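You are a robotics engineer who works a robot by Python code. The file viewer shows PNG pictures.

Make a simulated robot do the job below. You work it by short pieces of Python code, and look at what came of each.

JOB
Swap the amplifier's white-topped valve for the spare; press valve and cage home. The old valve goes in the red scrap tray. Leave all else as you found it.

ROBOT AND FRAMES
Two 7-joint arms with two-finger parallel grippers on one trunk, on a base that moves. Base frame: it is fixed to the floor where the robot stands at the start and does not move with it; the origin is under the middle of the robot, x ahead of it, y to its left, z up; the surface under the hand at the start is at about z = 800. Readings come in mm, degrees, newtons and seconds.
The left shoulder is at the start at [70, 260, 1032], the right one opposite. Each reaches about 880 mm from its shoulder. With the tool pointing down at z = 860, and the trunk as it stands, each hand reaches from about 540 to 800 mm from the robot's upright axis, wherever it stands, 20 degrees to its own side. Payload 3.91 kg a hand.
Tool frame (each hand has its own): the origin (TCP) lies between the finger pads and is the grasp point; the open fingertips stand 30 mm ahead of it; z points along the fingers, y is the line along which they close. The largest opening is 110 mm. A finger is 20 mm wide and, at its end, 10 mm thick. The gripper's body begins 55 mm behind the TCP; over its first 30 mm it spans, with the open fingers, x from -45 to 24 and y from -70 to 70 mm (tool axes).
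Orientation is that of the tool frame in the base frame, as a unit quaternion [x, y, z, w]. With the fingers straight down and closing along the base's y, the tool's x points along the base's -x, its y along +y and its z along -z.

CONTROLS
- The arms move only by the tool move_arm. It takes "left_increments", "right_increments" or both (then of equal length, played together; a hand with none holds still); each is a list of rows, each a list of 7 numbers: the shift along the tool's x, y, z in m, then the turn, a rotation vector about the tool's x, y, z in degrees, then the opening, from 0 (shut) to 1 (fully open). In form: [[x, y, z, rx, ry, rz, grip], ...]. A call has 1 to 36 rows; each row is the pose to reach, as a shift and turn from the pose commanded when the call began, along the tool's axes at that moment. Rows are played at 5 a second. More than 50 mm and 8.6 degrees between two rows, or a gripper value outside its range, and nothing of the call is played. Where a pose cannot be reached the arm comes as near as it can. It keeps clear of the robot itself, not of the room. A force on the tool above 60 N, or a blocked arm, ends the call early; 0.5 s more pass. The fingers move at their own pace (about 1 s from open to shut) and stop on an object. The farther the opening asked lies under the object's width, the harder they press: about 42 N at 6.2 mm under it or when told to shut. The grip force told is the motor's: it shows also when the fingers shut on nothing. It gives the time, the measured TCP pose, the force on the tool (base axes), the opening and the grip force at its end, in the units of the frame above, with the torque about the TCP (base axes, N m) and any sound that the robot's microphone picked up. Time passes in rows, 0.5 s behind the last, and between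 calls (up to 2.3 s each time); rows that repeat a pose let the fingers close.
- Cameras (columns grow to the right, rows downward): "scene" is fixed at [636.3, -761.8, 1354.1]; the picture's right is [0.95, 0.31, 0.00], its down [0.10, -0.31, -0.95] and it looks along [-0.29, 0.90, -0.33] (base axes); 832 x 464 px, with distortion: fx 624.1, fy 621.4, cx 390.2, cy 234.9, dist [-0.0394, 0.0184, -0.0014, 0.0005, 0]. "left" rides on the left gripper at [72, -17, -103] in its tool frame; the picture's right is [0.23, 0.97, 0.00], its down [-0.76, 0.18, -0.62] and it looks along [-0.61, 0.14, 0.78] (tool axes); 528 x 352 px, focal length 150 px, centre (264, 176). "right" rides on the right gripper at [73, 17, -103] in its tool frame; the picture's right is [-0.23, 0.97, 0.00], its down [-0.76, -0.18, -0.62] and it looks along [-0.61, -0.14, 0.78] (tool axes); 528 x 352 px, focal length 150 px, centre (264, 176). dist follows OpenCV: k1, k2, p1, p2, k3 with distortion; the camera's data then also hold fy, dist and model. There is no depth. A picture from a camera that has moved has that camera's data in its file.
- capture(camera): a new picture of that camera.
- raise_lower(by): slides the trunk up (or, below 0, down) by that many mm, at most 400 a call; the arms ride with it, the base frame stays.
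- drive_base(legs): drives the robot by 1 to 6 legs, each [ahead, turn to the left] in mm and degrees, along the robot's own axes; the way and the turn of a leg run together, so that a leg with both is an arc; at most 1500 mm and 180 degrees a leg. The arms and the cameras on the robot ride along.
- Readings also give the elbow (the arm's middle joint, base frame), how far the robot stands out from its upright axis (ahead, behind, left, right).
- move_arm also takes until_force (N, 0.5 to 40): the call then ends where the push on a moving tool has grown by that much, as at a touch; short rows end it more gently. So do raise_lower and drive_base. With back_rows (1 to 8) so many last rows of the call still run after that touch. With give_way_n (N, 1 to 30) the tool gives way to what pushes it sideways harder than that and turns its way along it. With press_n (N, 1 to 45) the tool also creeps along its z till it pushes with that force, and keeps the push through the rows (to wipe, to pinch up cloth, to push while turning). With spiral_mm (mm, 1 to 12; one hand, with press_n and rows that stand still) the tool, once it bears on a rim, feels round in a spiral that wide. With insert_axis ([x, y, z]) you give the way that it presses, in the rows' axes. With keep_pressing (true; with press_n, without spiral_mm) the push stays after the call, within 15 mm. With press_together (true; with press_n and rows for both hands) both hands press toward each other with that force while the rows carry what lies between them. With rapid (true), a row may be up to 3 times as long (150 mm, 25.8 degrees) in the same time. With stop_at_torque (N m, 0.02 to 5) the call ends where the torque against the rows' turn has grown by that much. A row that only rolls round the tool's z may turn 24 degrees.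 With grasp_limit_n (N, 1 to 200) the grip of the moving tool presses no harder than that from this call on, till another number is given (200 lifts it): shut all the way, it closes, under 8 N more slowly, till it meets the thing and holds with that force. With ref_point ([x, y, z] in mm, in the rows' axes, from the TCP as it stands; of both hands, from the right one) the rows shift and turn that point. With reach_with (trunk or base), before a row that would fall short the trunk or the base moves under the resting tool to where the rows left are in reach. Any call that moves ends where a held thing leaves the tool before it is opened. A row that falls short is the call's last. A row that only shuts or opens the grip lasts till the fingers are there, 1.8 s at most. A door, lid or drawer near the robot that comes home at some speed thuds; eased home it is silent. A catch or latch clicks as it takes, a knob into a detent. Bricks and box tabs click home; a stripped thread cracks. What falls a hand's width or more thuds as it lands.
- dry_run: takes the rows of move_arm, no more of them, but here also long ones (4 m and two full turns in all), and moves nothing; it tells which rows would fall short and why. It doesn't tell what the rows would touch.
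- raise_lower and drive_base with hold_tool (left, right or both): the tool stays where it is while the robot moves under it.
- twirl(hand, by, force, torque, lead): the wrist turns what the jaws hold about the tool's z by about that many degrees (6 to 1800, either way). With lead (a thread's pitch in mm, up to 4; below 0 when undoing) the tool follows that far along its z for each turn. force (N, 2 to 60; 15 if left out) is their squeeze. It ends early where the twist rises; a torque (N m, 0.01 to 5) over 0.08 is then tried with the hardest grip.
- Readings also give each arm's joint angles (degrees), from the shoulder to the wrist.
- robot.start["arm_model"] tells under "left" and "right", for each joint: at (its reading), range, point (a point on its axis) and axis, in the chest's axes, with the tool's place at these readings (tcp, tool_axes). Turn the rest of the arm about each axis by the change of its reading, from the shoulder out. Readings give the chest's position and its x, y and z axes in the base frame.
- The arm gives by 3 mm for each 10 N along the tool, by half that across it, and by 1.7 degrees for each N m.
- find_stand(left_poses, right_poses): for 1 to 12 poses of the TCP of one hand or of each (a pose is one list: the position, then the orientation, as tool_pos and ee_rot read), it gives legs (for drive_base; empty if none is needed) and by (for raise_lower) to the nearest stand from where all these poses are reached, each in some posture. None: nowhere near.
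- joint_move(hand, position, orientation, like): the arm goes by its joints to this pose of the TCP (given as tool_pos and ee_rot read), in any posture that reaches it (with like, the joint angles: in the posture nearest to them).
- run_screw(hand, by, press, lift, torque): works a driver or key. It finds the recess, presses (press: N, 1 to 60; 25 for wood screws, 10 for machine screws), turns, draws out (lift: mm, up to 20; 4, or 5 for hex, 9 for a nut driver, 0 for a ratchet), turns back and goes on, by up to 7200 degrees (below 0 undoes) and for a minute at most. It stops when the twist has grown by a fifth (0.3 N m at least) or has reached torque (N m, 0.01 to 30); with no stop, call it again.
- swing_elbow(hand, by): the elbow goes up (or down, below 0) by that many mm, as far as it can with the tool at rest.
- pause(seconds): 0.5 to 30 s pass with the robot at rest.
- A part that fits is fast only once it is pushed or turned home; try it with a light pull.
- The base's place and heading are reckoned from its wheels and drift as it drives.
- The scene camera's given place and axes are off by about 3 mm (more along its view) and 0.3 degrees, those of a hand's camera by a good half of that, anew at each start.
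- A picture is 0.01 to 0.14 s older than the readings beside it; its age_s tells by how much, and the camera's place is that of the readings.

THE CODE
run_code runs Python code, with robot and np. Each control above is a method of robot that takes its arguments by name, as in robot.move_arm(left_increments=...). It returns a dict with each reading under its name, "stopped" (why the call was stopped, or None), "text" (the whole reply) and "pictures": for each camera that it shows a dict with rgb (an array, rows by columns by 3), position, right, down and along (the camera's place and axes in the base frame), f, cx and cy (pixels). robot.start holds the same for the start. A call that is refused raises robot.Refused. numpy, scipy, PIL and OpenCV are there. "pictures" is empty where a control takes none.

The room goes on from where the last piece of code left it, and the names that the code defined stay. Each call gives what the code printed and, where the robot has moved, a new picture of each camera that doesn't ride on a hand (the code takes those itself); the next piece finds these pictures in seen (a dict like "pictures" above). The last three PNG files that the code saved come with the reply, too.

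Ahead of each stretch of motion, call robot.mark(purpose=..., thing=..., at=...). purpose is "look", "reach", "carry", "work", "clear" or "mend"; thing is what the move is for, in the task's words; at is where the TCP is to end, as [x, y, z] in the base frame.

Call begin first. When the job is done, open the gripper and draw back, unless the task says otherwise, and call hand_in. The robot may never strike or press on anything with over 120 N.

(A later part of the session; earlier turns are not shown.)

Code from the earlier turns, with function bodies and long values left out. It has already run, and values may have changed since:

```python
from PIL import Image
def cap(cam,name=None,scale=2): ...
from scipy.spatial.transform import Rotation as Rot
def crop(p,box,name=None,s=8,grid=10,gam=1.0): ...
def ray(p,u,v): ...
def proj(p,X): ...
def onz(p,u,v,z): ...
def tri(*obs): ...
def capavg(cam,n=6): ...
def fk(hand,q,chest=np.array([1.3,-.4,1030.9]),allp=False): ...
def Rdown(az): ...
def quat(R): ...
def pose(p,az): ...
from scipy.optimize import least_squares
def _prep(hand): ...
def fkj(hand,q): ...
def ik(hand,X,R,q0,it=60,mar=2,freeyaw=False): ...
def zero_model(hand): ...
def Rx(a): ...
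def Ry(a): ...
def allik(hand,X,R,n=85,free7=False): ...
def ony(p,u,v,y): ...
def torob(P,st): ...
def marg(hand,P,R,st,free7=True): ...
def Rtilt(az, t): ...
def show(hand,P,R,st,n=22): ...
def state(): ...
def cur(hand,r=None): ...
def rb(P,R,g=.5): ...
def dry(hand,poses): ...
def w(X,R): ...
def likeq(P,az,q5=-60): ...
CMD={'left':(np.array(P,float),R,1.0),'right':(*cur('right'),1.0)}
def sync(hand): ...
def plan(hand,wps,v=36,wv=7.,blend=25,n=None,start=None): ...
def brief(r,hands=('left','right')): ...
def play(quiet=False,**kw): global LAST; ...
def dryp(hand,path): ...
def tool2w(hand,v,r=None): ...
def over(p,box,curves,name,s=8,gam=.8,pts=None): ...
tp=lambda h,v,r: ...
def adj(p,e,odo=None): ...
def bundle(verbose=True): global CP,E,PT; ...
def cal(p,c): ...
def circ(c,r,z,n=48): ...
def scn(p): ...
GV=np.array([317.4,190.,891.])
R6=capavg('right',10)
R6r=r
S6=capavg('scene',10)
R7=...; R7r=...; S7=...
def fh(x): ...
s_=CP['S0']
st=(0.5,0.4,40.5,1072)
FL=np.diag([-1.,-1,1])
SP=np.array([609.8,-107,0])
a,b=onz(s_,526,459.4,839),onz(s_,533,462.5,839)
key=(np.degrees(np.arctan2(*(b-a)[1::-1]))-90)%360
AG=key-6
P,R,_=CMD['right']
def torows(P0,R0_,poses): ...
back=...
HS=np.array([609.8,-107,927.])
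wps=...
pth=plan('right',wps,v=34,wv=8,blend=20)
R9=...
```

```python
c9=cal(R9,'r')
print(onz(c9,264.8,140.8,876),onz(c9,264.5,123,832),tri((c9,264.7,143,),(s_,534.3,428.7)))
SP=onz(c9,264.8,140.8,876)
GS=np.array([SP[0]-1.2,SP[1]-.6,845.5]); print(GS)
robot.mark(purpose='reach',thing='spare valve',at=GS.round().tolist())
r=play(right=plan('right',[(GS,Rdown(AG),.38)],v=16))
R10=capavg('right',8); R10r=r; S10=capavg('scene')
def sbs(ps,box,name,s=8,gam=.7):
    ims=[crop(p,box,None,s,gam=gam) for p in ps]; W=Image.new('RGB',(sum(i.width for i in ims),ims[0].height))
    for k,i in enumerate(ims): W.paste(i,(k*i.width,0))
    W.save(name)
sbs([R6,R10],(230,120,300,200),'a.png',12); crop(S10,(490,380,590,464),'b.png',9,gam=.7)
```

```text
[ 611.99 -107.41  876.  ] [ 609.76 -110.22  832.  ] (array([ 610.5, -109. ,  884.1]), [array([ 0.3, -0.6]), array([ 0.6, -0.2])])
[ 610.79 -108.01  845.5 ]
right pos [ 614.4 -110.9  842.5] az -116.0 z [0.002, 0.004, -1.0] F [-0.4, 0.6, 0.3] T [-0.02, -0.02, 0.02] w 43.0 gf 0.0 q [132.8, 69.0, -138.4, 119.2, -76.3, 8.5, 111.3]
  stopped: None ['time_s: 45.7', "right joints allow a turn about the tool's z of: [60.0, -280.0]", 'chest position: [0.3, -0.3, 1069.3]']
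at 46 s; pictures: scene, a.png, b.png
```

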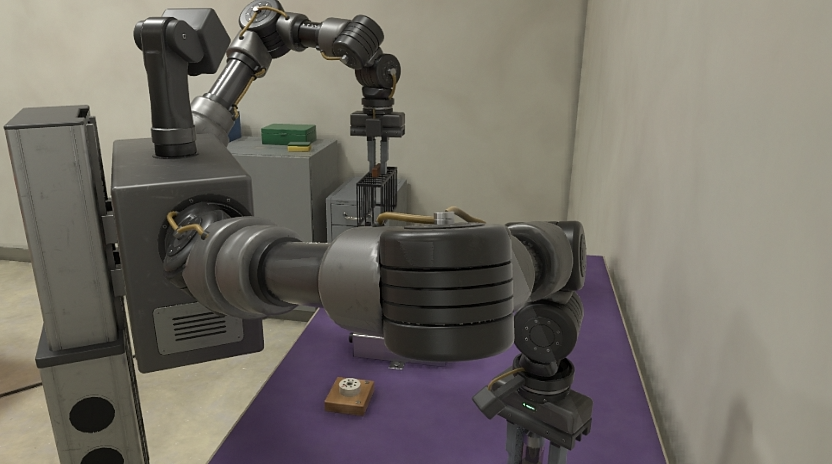

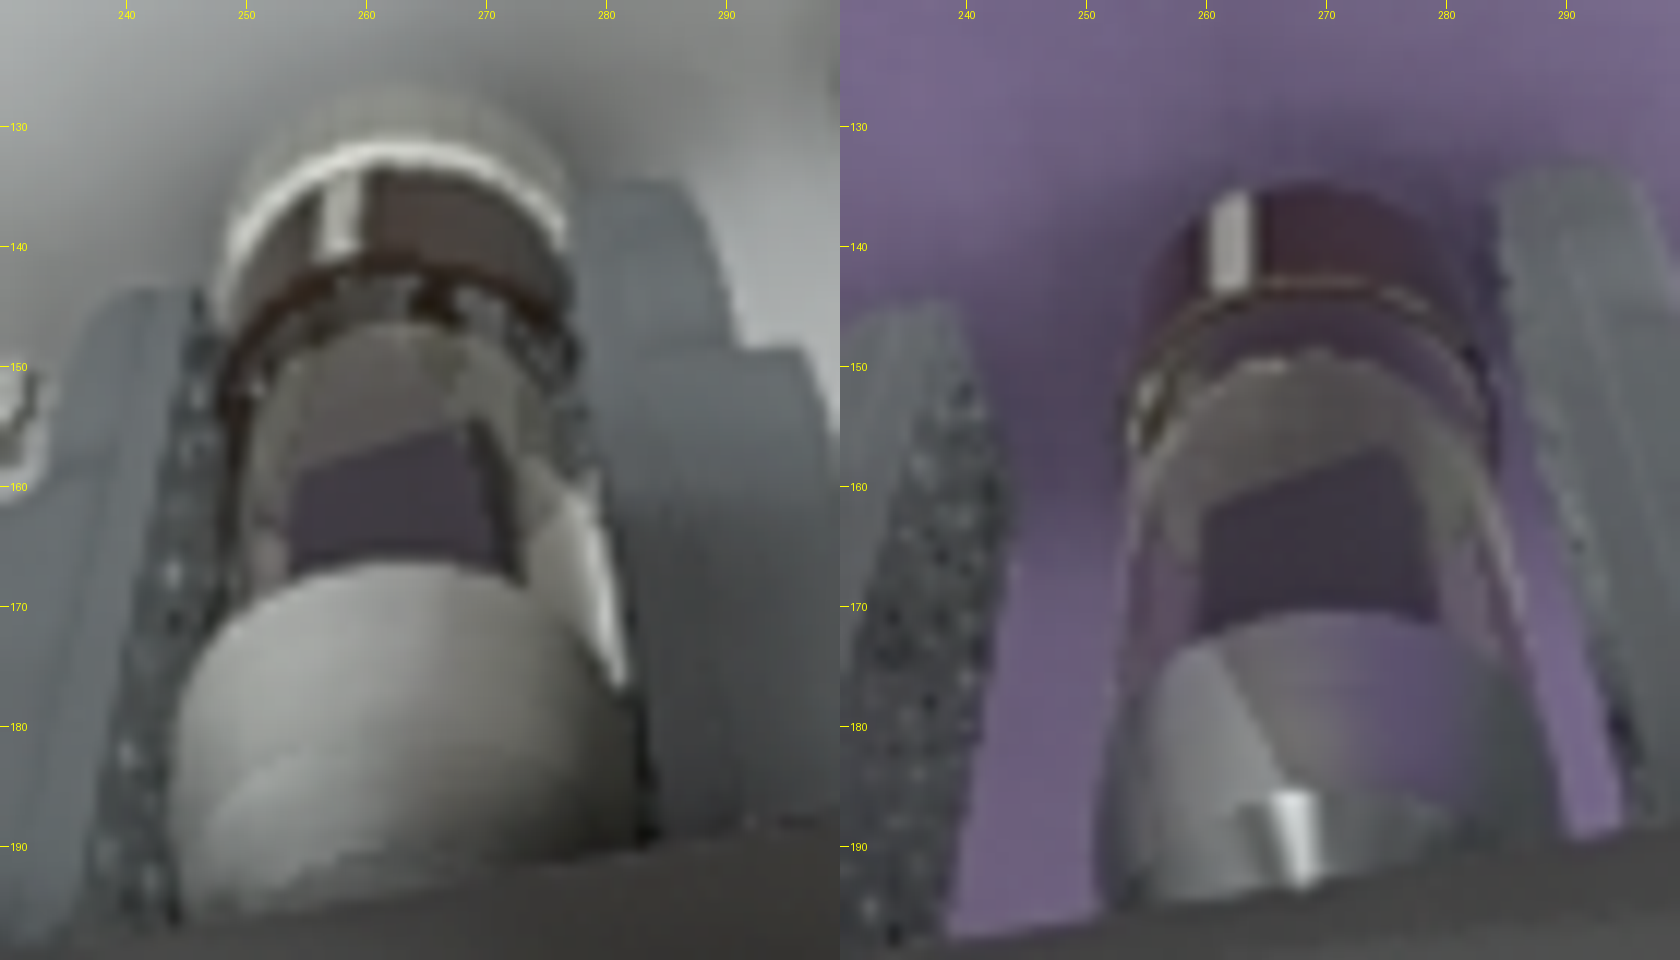

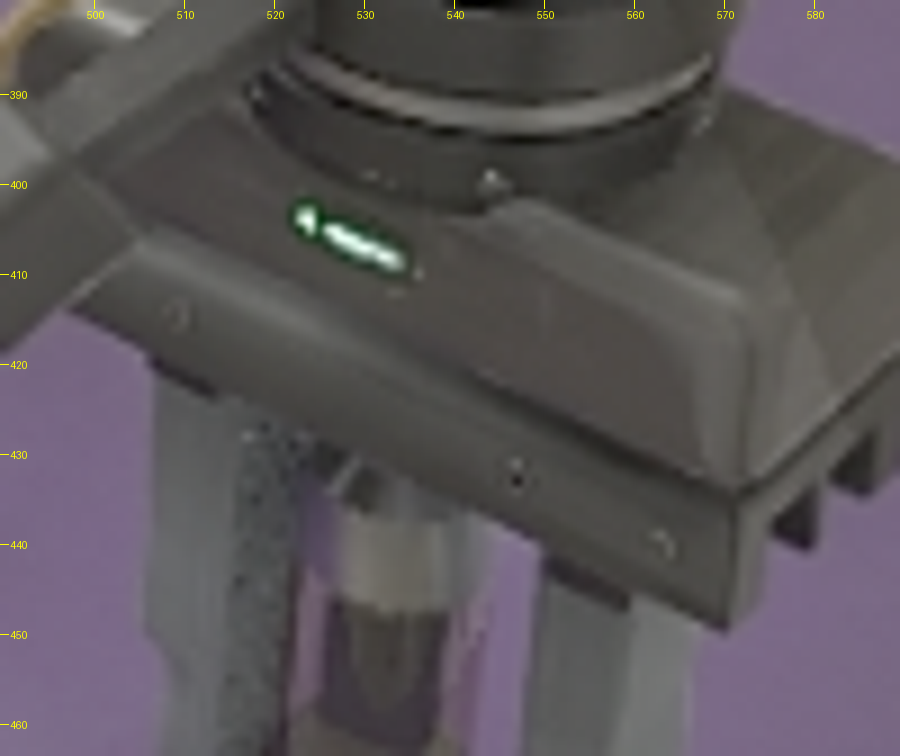

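```python
def intool(p,hand,r):
    P,R=cur(hand,r); q=dict(p)
    q.update(position=R.T@(p['position']-P),right=R.T@p['right'],down=R.T@p['down'],along=R.T@p['along']); return q
TCAM=intool(cal(R6,'r'),'right',R6r); print(TCAM['position'])
f6=[(257.8,137.2,25),(254,158.7,5.7),(269.3,154.5,5.7),(263.3,166.3,-19),(263,133,35),(262.8,146.3,5.7)]
f10=[(262.1,139.7),(259.8,162),(275,156.7),(270,170.4),(268.3,134.8),(268.6,148.6)]
X6=np.array([onz(TCAM,*f) for f in f6]); print(X6)
for dz in (0,-2.3,-4):
    X10=np.array([onz(TCAM,u,v,f[2]+dz) for (u,v),f in zip(f10,f6)]); print(dz,'\n',X10-X6)
```

```text
[  70.31   15.19 -100.55]
[[ 15.96  -1.94  25.  ]
 [  6.65  -7.07   5.7 ]
 [  7.69   6.09   5.7 ]
 [ 14.35   2.53 -19.  ]
 [ 14.59   2.5   35.  ]
 [ 16.09   2.63   5.7 ]]
0 
 [[-3.19  3.17  0.  ]
 [-4.27  3.9   0.  ]
 [-3.11  4.14  0.  ]
 [-4.32  3.64  0.  ]
 [-2.87  4.49  0.  ]
 [-3.    4.01  0.  ]]
-2.3 
 [[-2.13  3.42 -2.3 ]
 [-2.8   4.3  -2.3 ]
 [-1.68  4.25 -2.3 ]
 [-2.62  3.9  -2.3 ]
 [-1.88  4.63 -2.3 ]
 [-1.77  4.19 -2.3 ]]
-4 
 [[-1.35  3.61 -4.  ]
 [-1.71  4.59 -4.  ]
 [-0.63  4.33 -4.  ]
 [-1.37  4.09 -4.  ]
 [-1.15  4.73 -4.  ]
 [-0.85  4.33 -4.  ]]
at 46 s; pictures: none, as the robot has not moved
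```

```python
P,R,g=CMD['right']; AG+=4
GS=P+R@[-1.8,4.3,-2.3]
r=play(right=[((P+GS)/2,Rdown(AG-2),.38),(GS,Rdown(AG),.34)])
R10=capavg('right',8); R10r=r
sbs([R6,R10],(230,120,300,200),'a.png',12)
```

```text
right pos [ 611.  -105.3  844.9] az -111.8 z [-0.001, 0.004, -1.0] F [-0.6, 0.0, -0.5] T [0.0, 0.0, 0.0] w 37.0 gf 0.1 q [132.6, 68.4, -137.9, 119.9, -76.2, 8.7, 108.6]
  stopped: None ['time_s: 46.7', "right joints allow a turn about the tool's z of: [60.0, -280.0]", 'chest position: [0.2, -0.2, 1069.4]']
at 47 s; pictures: scene, a.png
```

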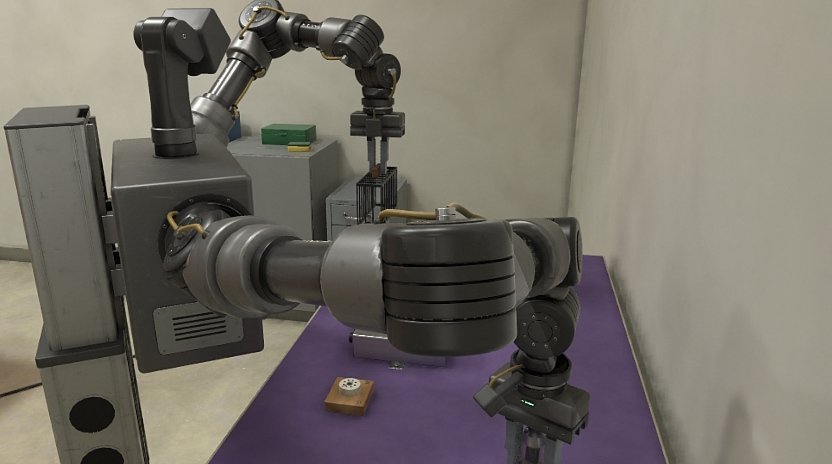

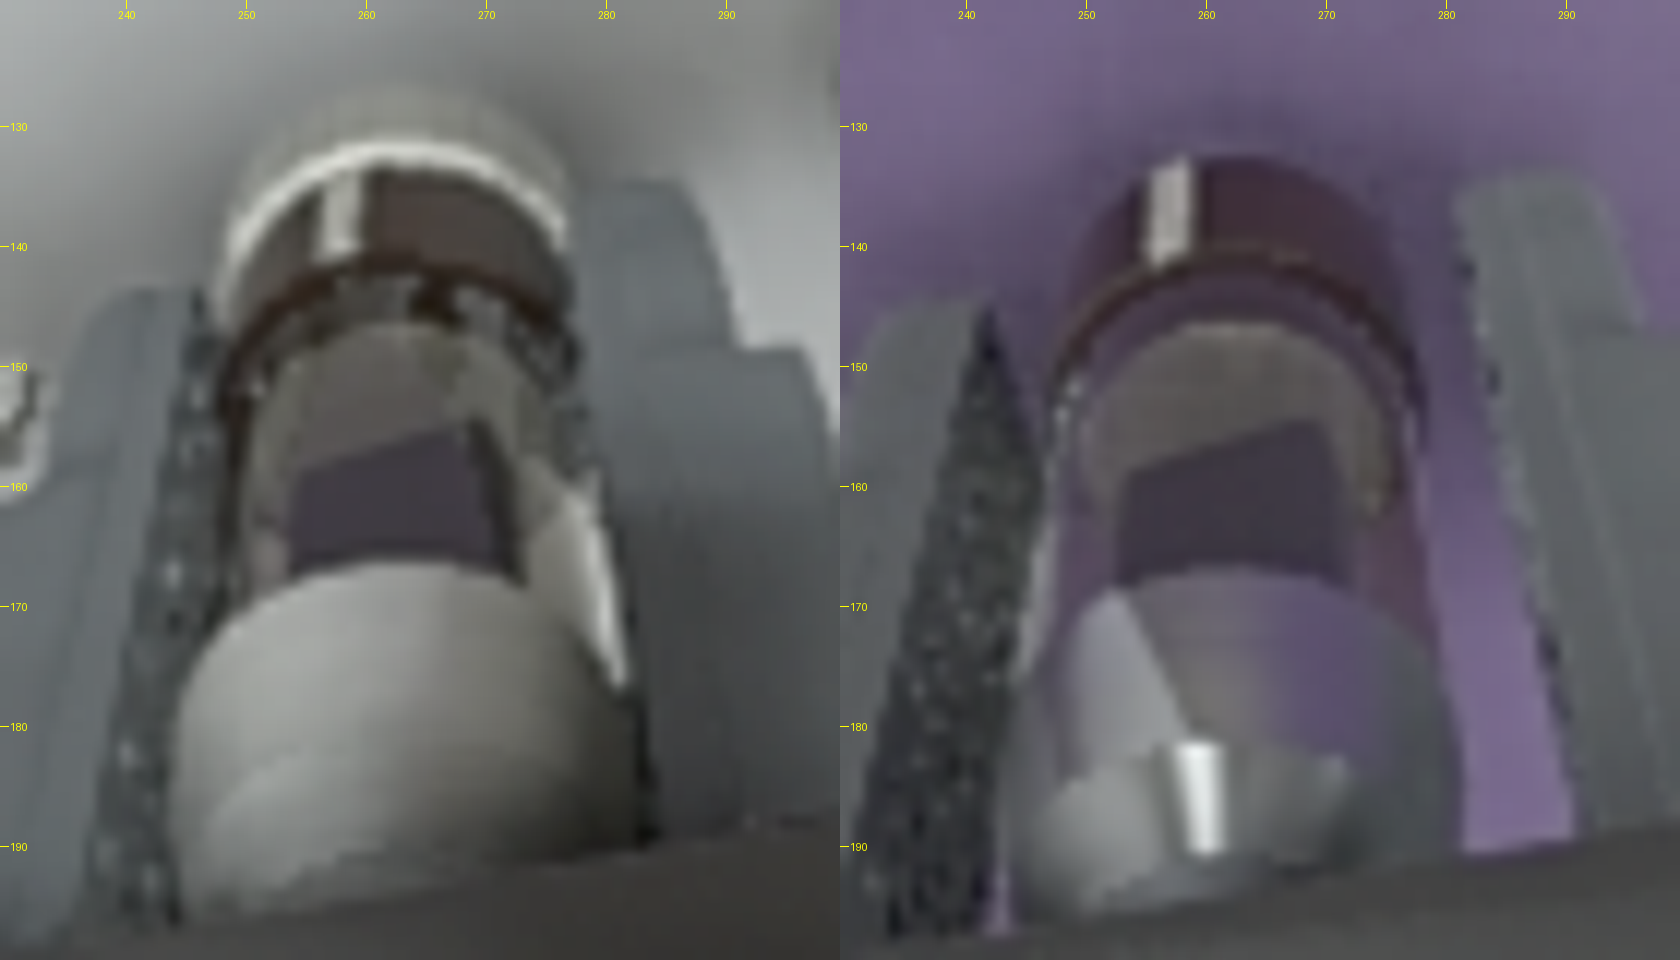

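```python
r=play(right=[(GS,Rdown(AG),0)],grasp_limit_n=30)
R11=capavg('right',8); R11r=r
sbs([R6,R11],(230,120,300,200),'a.png',12)
HV=GV+[0,0,24]
wps=[(GS+[-2,4,45],Rdown(AG),0),((530,-5,945),Rdown(AG+110),0),((400,100,975),Rdown(AG+230),0),((324,165,975),Rdown(180),0),(HV+[0,-3,25],Rdown(180),0),(HV,Rdown(180),0)]
pth=plan('right',wps,v=24,wv=12,blend=12); print(len(pth),np.array([np.r_[p[0],np.degrees(np.arctan2(p[1][1,0],p[1][0,0]))] for p in pth]))
dryp('right',pth)
print(tri((s_,429,291),(CP['R4'],296,161)),ony(s_,425.5,307,150))
```

```text
right pos [ 610.6 -105.4  845. ] az -111.8 z [-0.001, 0.004, -1.0] F [-1.3, -0.9, -0.8] T [0.0, 0.03, 0.01] w 28.0 gf 25.3 q [132.6, 68.5, -137.9, 120.0, -76.3, 8.8, 108.6]
  stopped: None ['time_s: 48.1', 'left_mean force: [-0.06, -0.14, -1.28]', 'right_mean force: [0.1, -0.12, 0.15]', "right joints allow a turn about the tool's z of: [60.0, -280.0]", 'chest position: [0.2, -0.2, 1069.4]']
31 [[ 607.3  -103.66  857.22 -112.05]
 [ 606.33 -101.84  875.75 -111.83]
 [ 602.71  -96.78  892.83 -107.55]
 [ 595.19  -87.22  900.04  -96.76]
 [ 587.04  -76.95  905.67  -84.92]
 [ 578.89  -66.67  911.29  -73.08]
 [ 570.74  -56.38  916.91  -61.24]
 [ 562.59  -46.1   922.53  -49.4 ]
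 [ 554.43  -35.82  928.15  -37.55]
 [ 546.28  -25.54  933.77  -25.71]
 [ 538.11  -15.25  939.38  -13.87]
 [ 529.02   -4.96  944.47   -2.02]
 [ 517.11    5.39  947.96    9.82]
 [ 504.31   15.75  950.93   21.66]
 [ 491.48   26.12  953.89   33.51]
 [ 478.65   36.48  956.85   45.35]
 [ 465.82   46.84  959.81   57.19]
 [ 452.99   57.2   962.77   69.04]
 [ 440.16   67.57  965.73   80.88]
 [ 427.33   77.93  968.69   92.72]
 [ 414.49   88.3   971.65  104.57]
 [ 401.42   98.95  974.19  116.41]
 [ 387.36  110.81  974.97  128.25]
 [ 372.87  123.2   975.    140.09]
 [ 358.37  135.61  975.    151.94]
 [ 343.87  148.01  974.99  163.77]
 [ 330.11  160.42  973.63  174.81]
 [ 321.94  172.83  961.99  179.69]
 [ 318.44  183.93  942.18  180.  ]
 [ 317.48  188.65  924.32  180.  ]
 [ 317.4   190.    915.    180.  ]]
dry right every row is in reach
(array([395.5, 203.3, 899. ]), [array([-1.6,  1. ]), array([1.6, 1.4])]) [406.21 150.   896.32]
at 48 s; pictures: scene, a.png
```

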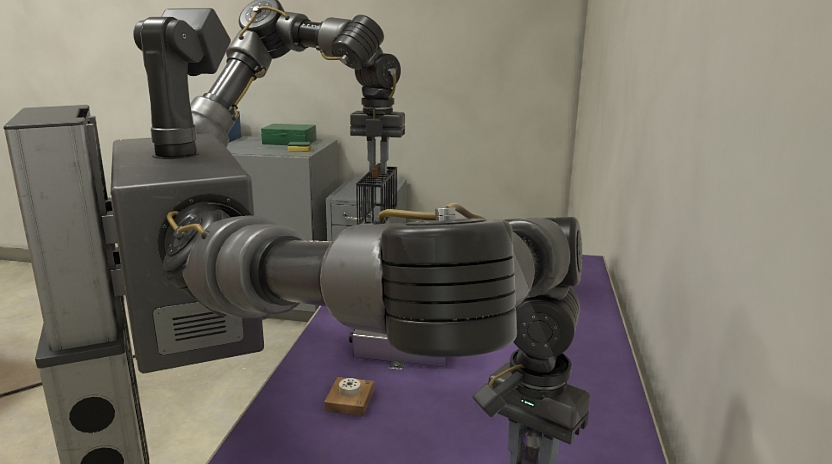

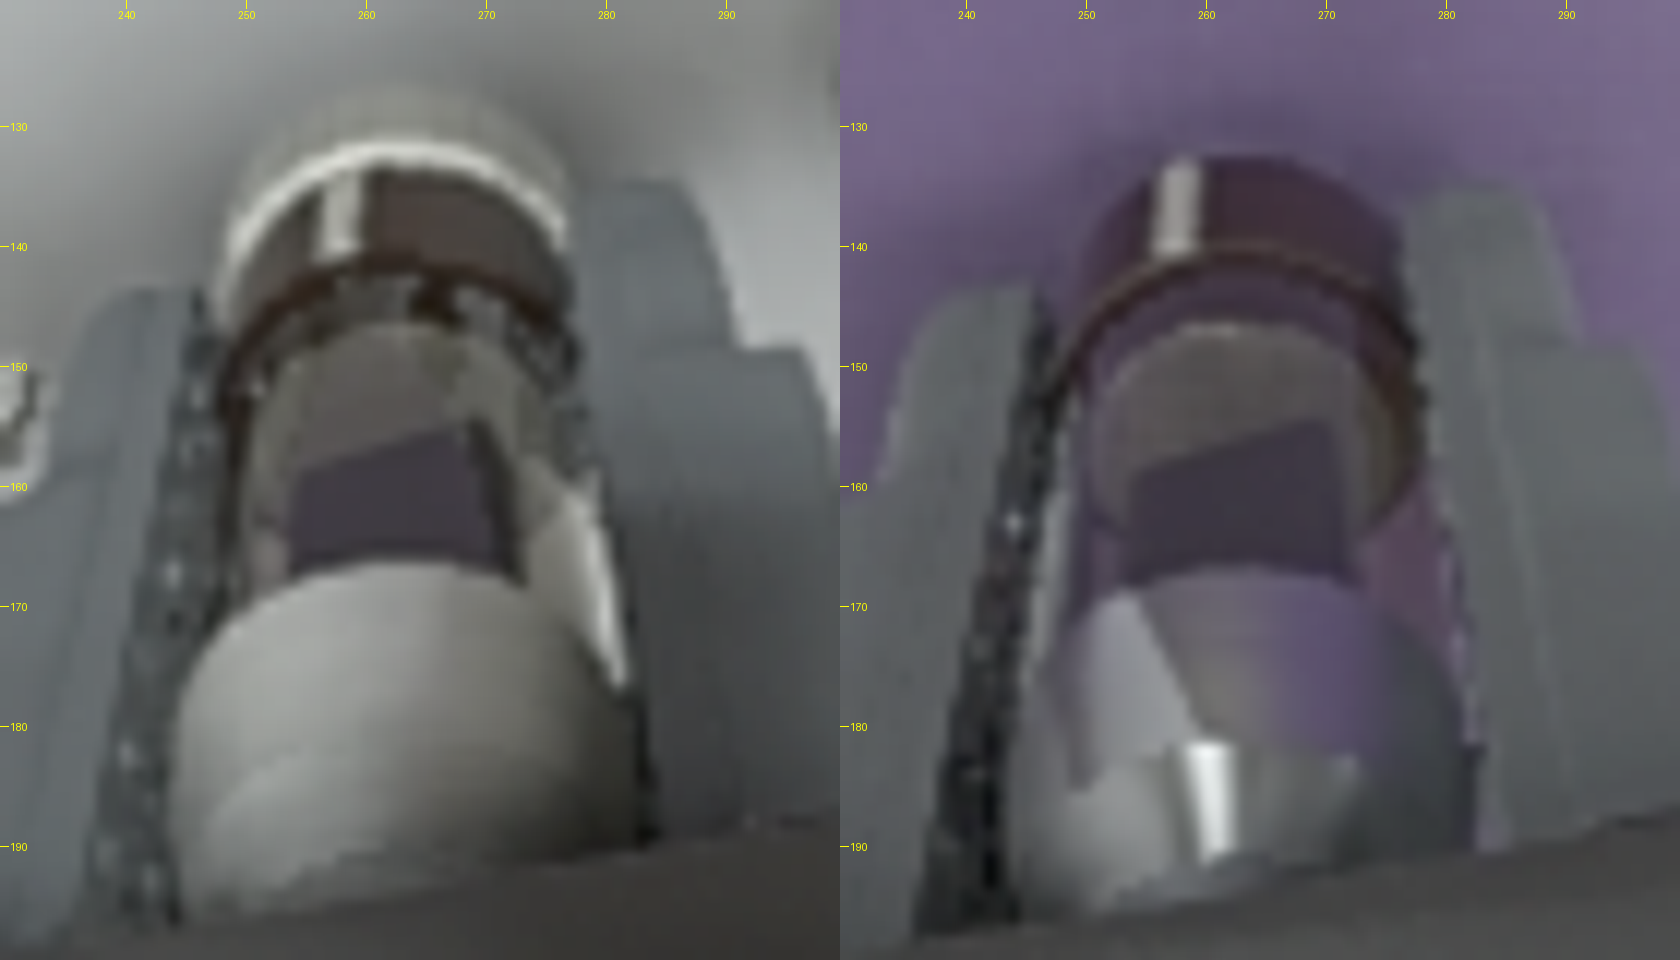

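```python
HV=GV+[0,-2,76]
wps=[(GS+[-2,4,45],Rdown(AG),0),((530,-5,945),Rdown(AG+110),0),((400,100,978),Rdown(AG+230),0),((326,170,978),Rdown(180),0),(HV,Rdown(180),0)]
pth=plan('right',wps,v=24,wv=12,blend=12)
if dryp('right',pth):
    robot.mark(purpose='carry',thing='spare valve',at=GV.tolist())
    r=play(right=pth+[pth[-1]],rapid=True)
    R12=capavg('right',8); R12r=r; S12=capavg('scene')
    crop(R12,(205,85,335,200),'a.png',8,gam=.8); crop(S12,(340,225,430,345),'b.png',8,gam=.8)
```

```text
dry right every row is in reach
right pos [318.2 184.4 964.2] az -179.9 z [0.002, 0.002, -1.0] F [0.3, -1.0, 0.3] T [0.0, -0.02, -0.01] w 28.0 gf 25.0 q [132.2, 10.1, -105.2, 128.1, -57.7, 28.0, -109.1]
  stopped: None ['time_s: 54.6', "right joints allow a turn about the tool's z of: [280.0, -60.0]", 'chest position: [-0.0, -0.2, 1069.5]']
at 55 s; pictures: scene, a.png, b.png
```

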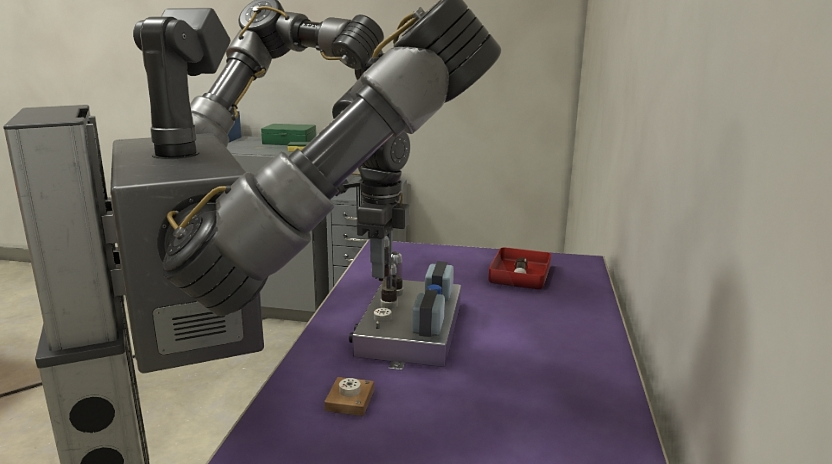

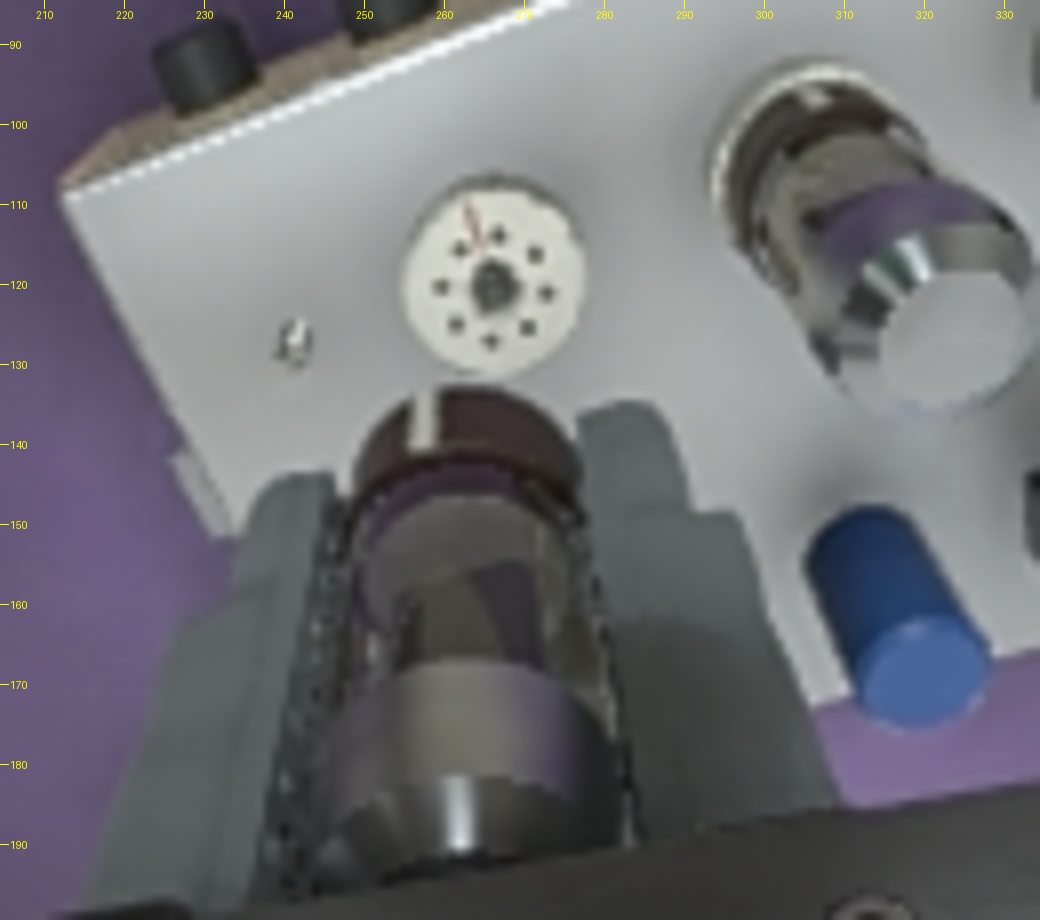

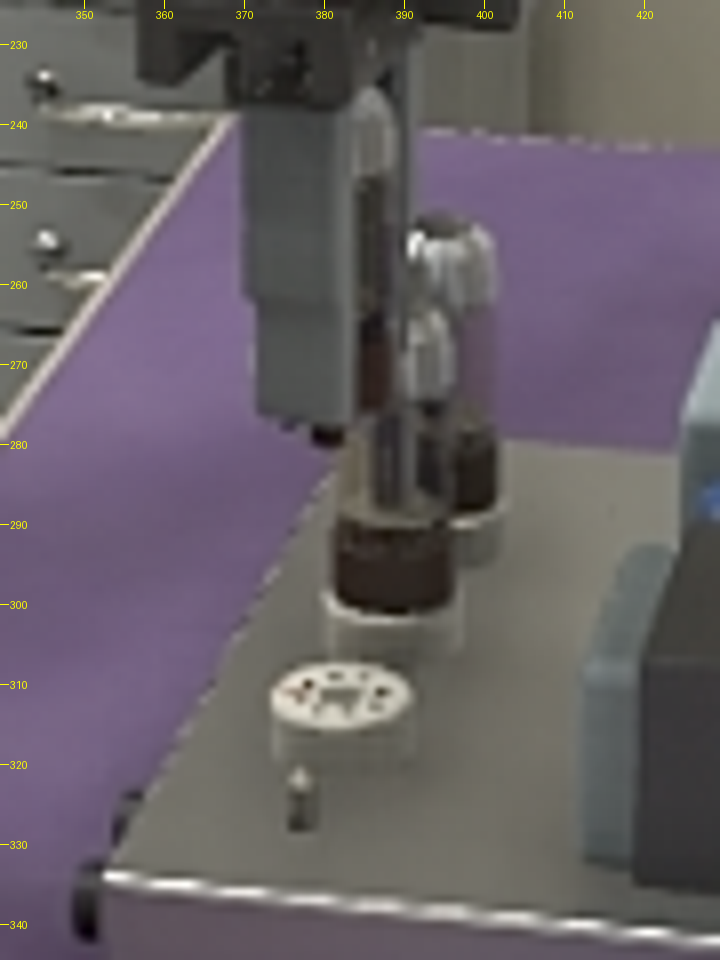

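```python
c12=cal(R12,'r'); print('socket seen at',onz(c12,266.2,120.3,856.5))
SEAT,RSEAT=cur('right',R6r)
sync('right')
T=SEAT+[0.2,0.2,17]
r=play(right=plan('right',[(T+[0,0,30],RSEAT,0),(T,RSEAT,0)],v=14,blend=6))
R13=capavg('right',10); R13r=r; S13=capavg('scene',10)
sbs([R7,R13],(220,105,310,175),'a.png',10,gam=.9); sbs([S7,S13],(360,280,405,335),'b.png',16)
```

```text
socket seen at [316.01 189.67 856.5 ]
right pos [316.8 189.7 908.1] az -179.9 z [0.0, 0.0, -1.0] F [0.0, -0.6, -0.4] T [-0.01, 0.02, -0.01] w 28.0 gf 25.0 q [125.0, 7.0, -108.5, 128.7, -57.6, 18.8, -108.1]
  stopped: None ['time_s: 56.1', "right joints allow a turn about the tool's z of: [280.0, -60.0]", 'chest position: [0.1, 0.1, 1069.5]']
at 56 s; pictures: scene, a.png, b.png
```

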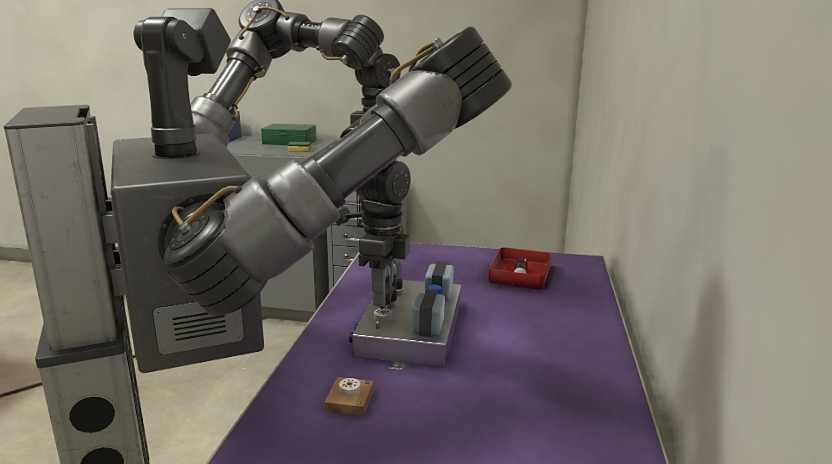

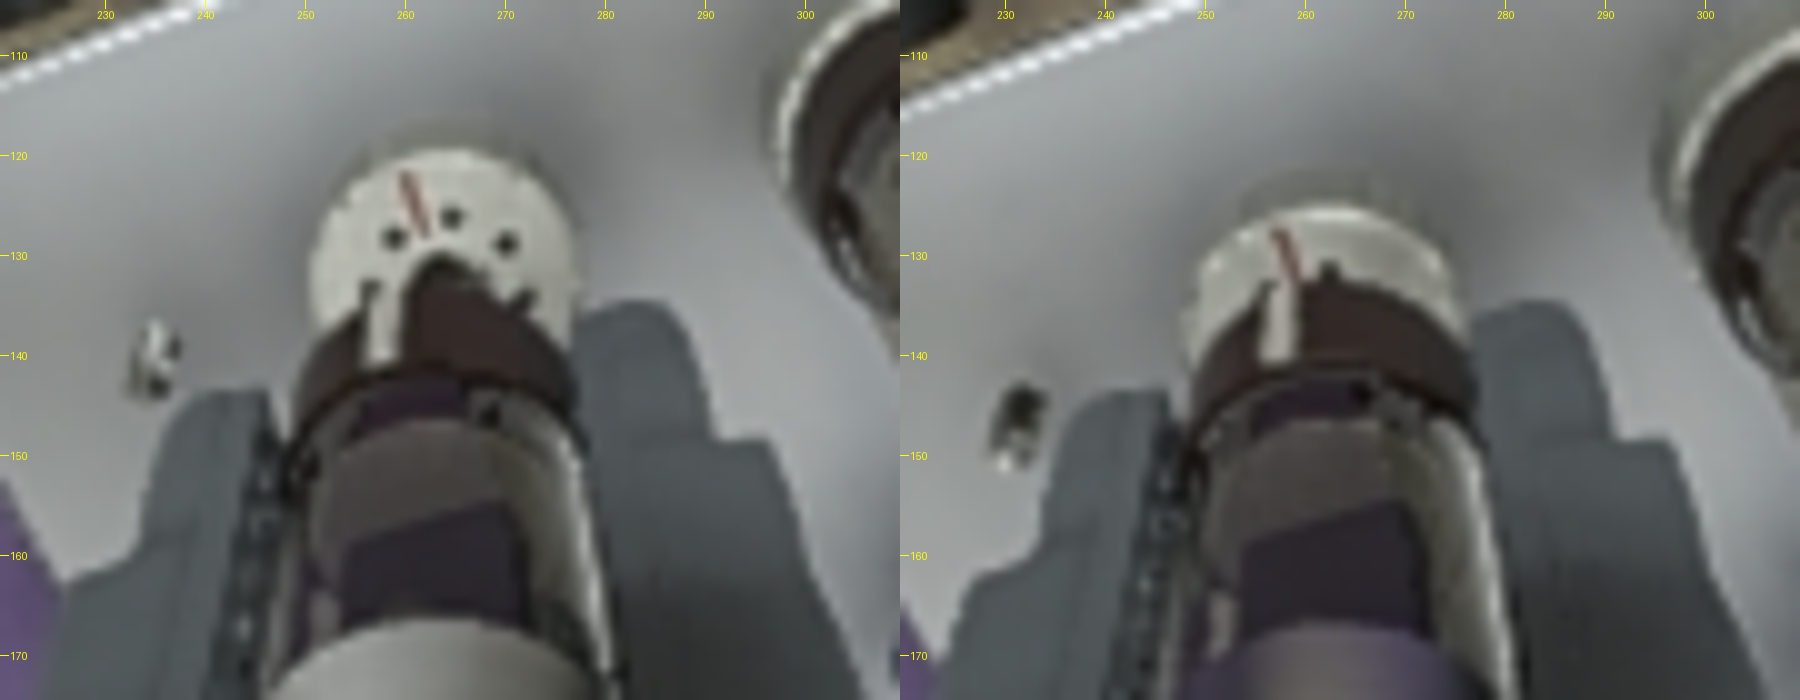

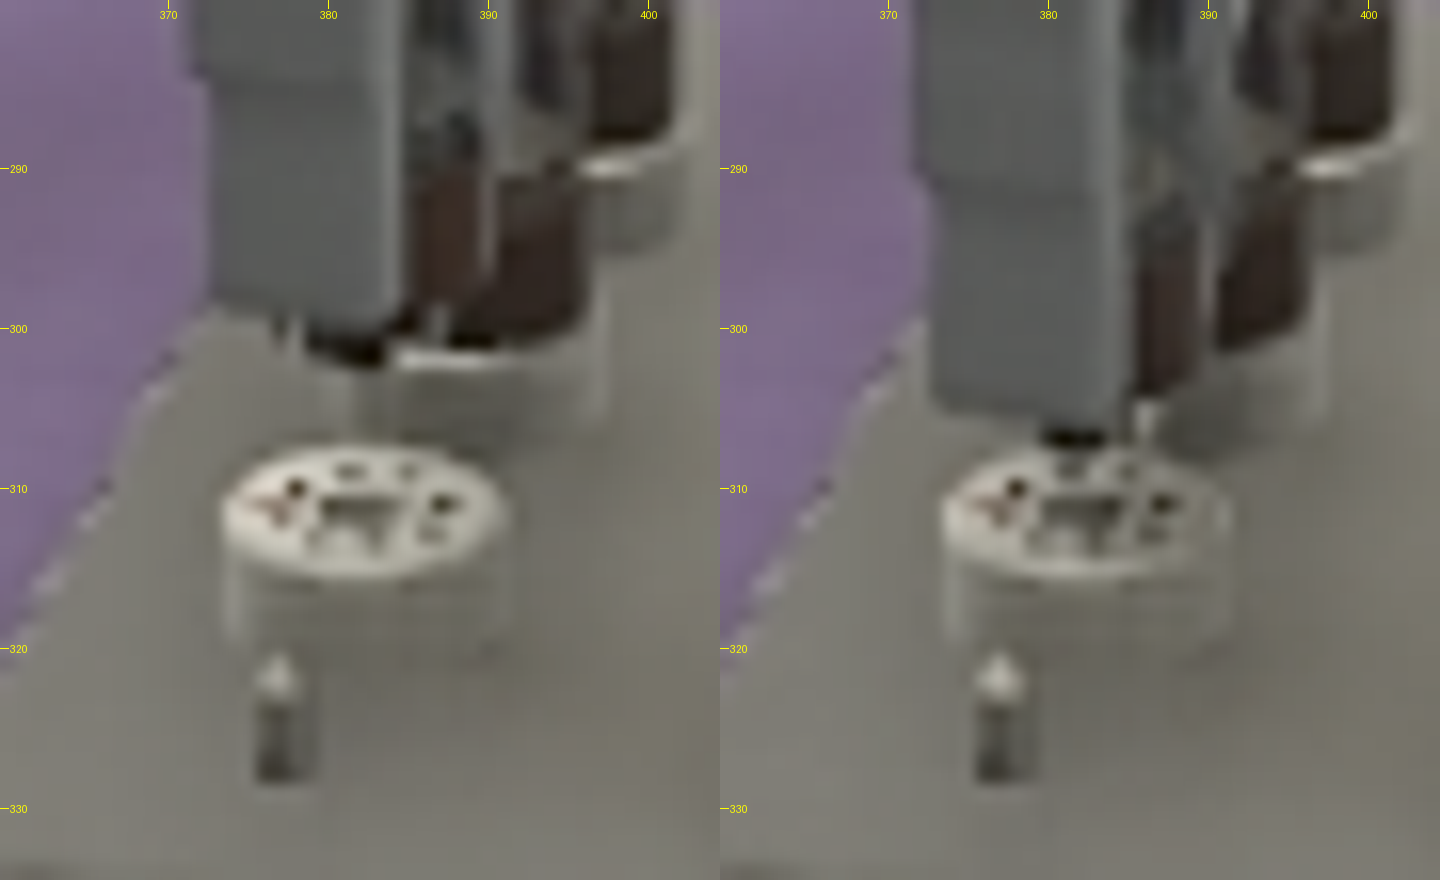

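```python
from scipy.ndimage import map_coordinates, gaussian_filter
def gradimg(p,s=.8):
    g=np.log(p['rgb'].astype(float).mean(2)+15); return gaussian_filter(g,s)-gaussian_filter(g,2.5)
def moved(p,x,c):
    q=dict(p); D=Rot.from_rotvec(np.radians(x[3:6])).as_matrix()
    q.update(position=c+x[:3]+D@(p['position']-c),right=D@p['right'],down=D@p['down'],along=D@p['along']); return q
def register(ref,new,X,c,x0,sig=(3,3,1.,.15,.15,.3)):
    x=np.array(x0,float)
    for sg in (1.3,.8):
        A,B=gradimg(ref,sg),gradimg(new,sg); a=map_coordinates(A,proj(ref,X)[:,::-1].T,order=3)
        from scipy.ndimage import spline_filter
        Bs=spline_filter(B)
        def f(x):
            b=map_coordinates(Bs,proj(moved(ref,x,c),X)[:,::-1].T,order=3,prefilter=False)
            return np.r_[(a-b)/.06,(x-x0)/np.array(sig)]
        s=least_squares(f,x,loss='soft_l1',diff_step=None); x=s.x
    return x,np.sqrt(np.mean(s.fun**2))
c6=cal(R6,'r')
def band(a,b,wd=3,n=None):
    a=np.array(a,float);b=np.array(b,float); d=b-a; L=np.linalg.norm(d); nrm=np.array([-d[1],d[0],0])/L
    return np.array([a+d*t+nrm*k for t in np.linspace(0,1,int(L/2)) for k in np.arange(-wd,wd+.1,1)])
def arc(c,r0,r1,a0,a1,z): return np.array([[c[0]+r*np.cos(a),c[1]+r*np.sin(a),z] for r in np.arange(r0,r1+.1,.5) for a in np.radians(np.arange(a0,a1,3))])
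ch1,ch2,ch4=PT['ch1'],PT['ch2'],PT['ch4']
X=np.r_[band(ch1,ch1+(ch4-ch1)*.7),band(ch1,ch1+(ch2-ch1)*.2),arc((317,188.3),15.5,19,115,230,856.5),arc((311.5,243.5),13,19,160,270,856.5)]
P13,Rr13=cur('right',R13r)
x0=np.r_[P13-SEAT,np.degrees(Rot.from_matrix(Rr13@RSEAT.T).as_rotvec())]; print(x0)
print(register(c6,R13,X,SEAT,x0))
P7,Rr7=cur('right',R7r); x7=np.r_[P7-SEAT,np.degrees(Rot.from_matrix(Rr7@RSEAT.T).as_rotvec())]; print(x7,register(c6,R7,X,SEAT,x7))
over(c6,(170,60,370,200),[],'a.png',7,pts=X[::3])
```

```text
[-0.6   0.8  16.4   0.11 -0.11  0.  ]
(array([-0.47,  2.2 , 16.46, -0.61, -0.22, -0.51]), np.float64(1.1757784318958406))
[-0.5  -1.2  29.5  -0.   -0.   -0.11] (array([ 0.55,  0.72, 28.98, -1.38,  0.06, -0.5 ]), np.float64(1.378032608847575))
at 56 s; pictures: a.png
```

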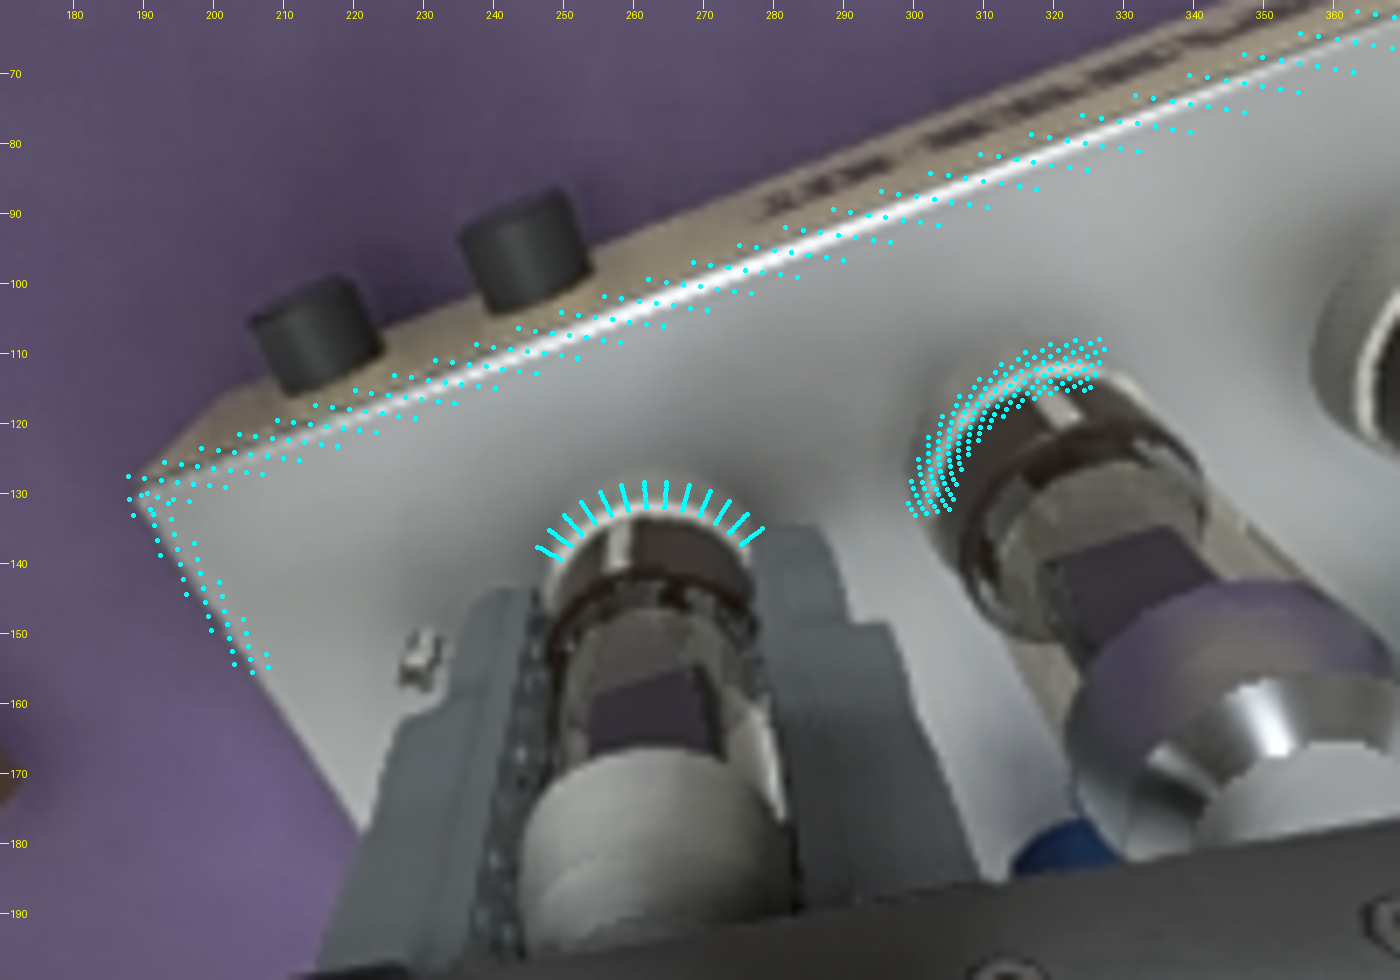

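```python
x,_=register(c6,R13,X,SEAT,x0,sig=(3,3,.3,.005,.005,.01)); print(x)
P,R,_=CMD['right']
d=np.array([-x[0],-np.clip(x[1],.8,1.6),0])
robot.mark(purpose='work',thing='spare valve',at=SEAT.tolist())
P0=P+d
r=play(right=[(P0+[0,0,-z],R,0) for z in (1,3,5,7,8.5,10,11.5,13,14.5,16,17.5)],until_force=6)
R14=capavg('right',8); R14r=r; S14=capavg('scene',8)
P14,Rr14=cur('right'); x0=np.r_[P14-SEAT,np.degrees(Rot.from_matrix(Rr14@RSEAT.T).as_rotvec())]; print(x0,register(c6,R14,X,SEAT,x0,sig=(3,3,1,.005,.005,.01)))
sbs([R6,R14],(220,105,310,175),'a.png',10,gam=.9); sbs([S6,S14],(360,280,405,335),'b.png',16)
```

```text
[-0.4   1.42 16.8   0.11 -0.11 -0.23]
right pos [318.3 189.  896. ] az -179.9 z [0.002, 0.002, -1.0] F [2.6, 1.2, -1.1] T [0.03, -0.14, 0.03] w 28.0 gf 25.2 q [124.0, 6.3, -110.1, 129.3, -56.8, 16.4, -107.9]
  stopped: stopped in row 10 (right hand): the force on the tool changed by as much as was asked; the commanded pose now lies on the row's line, as far along as the tool got ['time_s: 58.6', "right joints allow a turn about the tool's z of: [280.0, -60.0]", 'chest position: [1.5, -0.3, 1072.4]', "stopped in row 10 (right hand): the force on the tool changed by as much as was asked; the commanded pose now lies on the row's line, as far along as the tool got"]
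[ 0.9   0.1   4.3   0.23 -0.23  0.  ] (array([ 0.76, -0.17,  5.57,  0.23, -0.23, -0.05]), np.float64(0.9670325564168367))
at 59 s; pictures: scene, a.png, b.png
```

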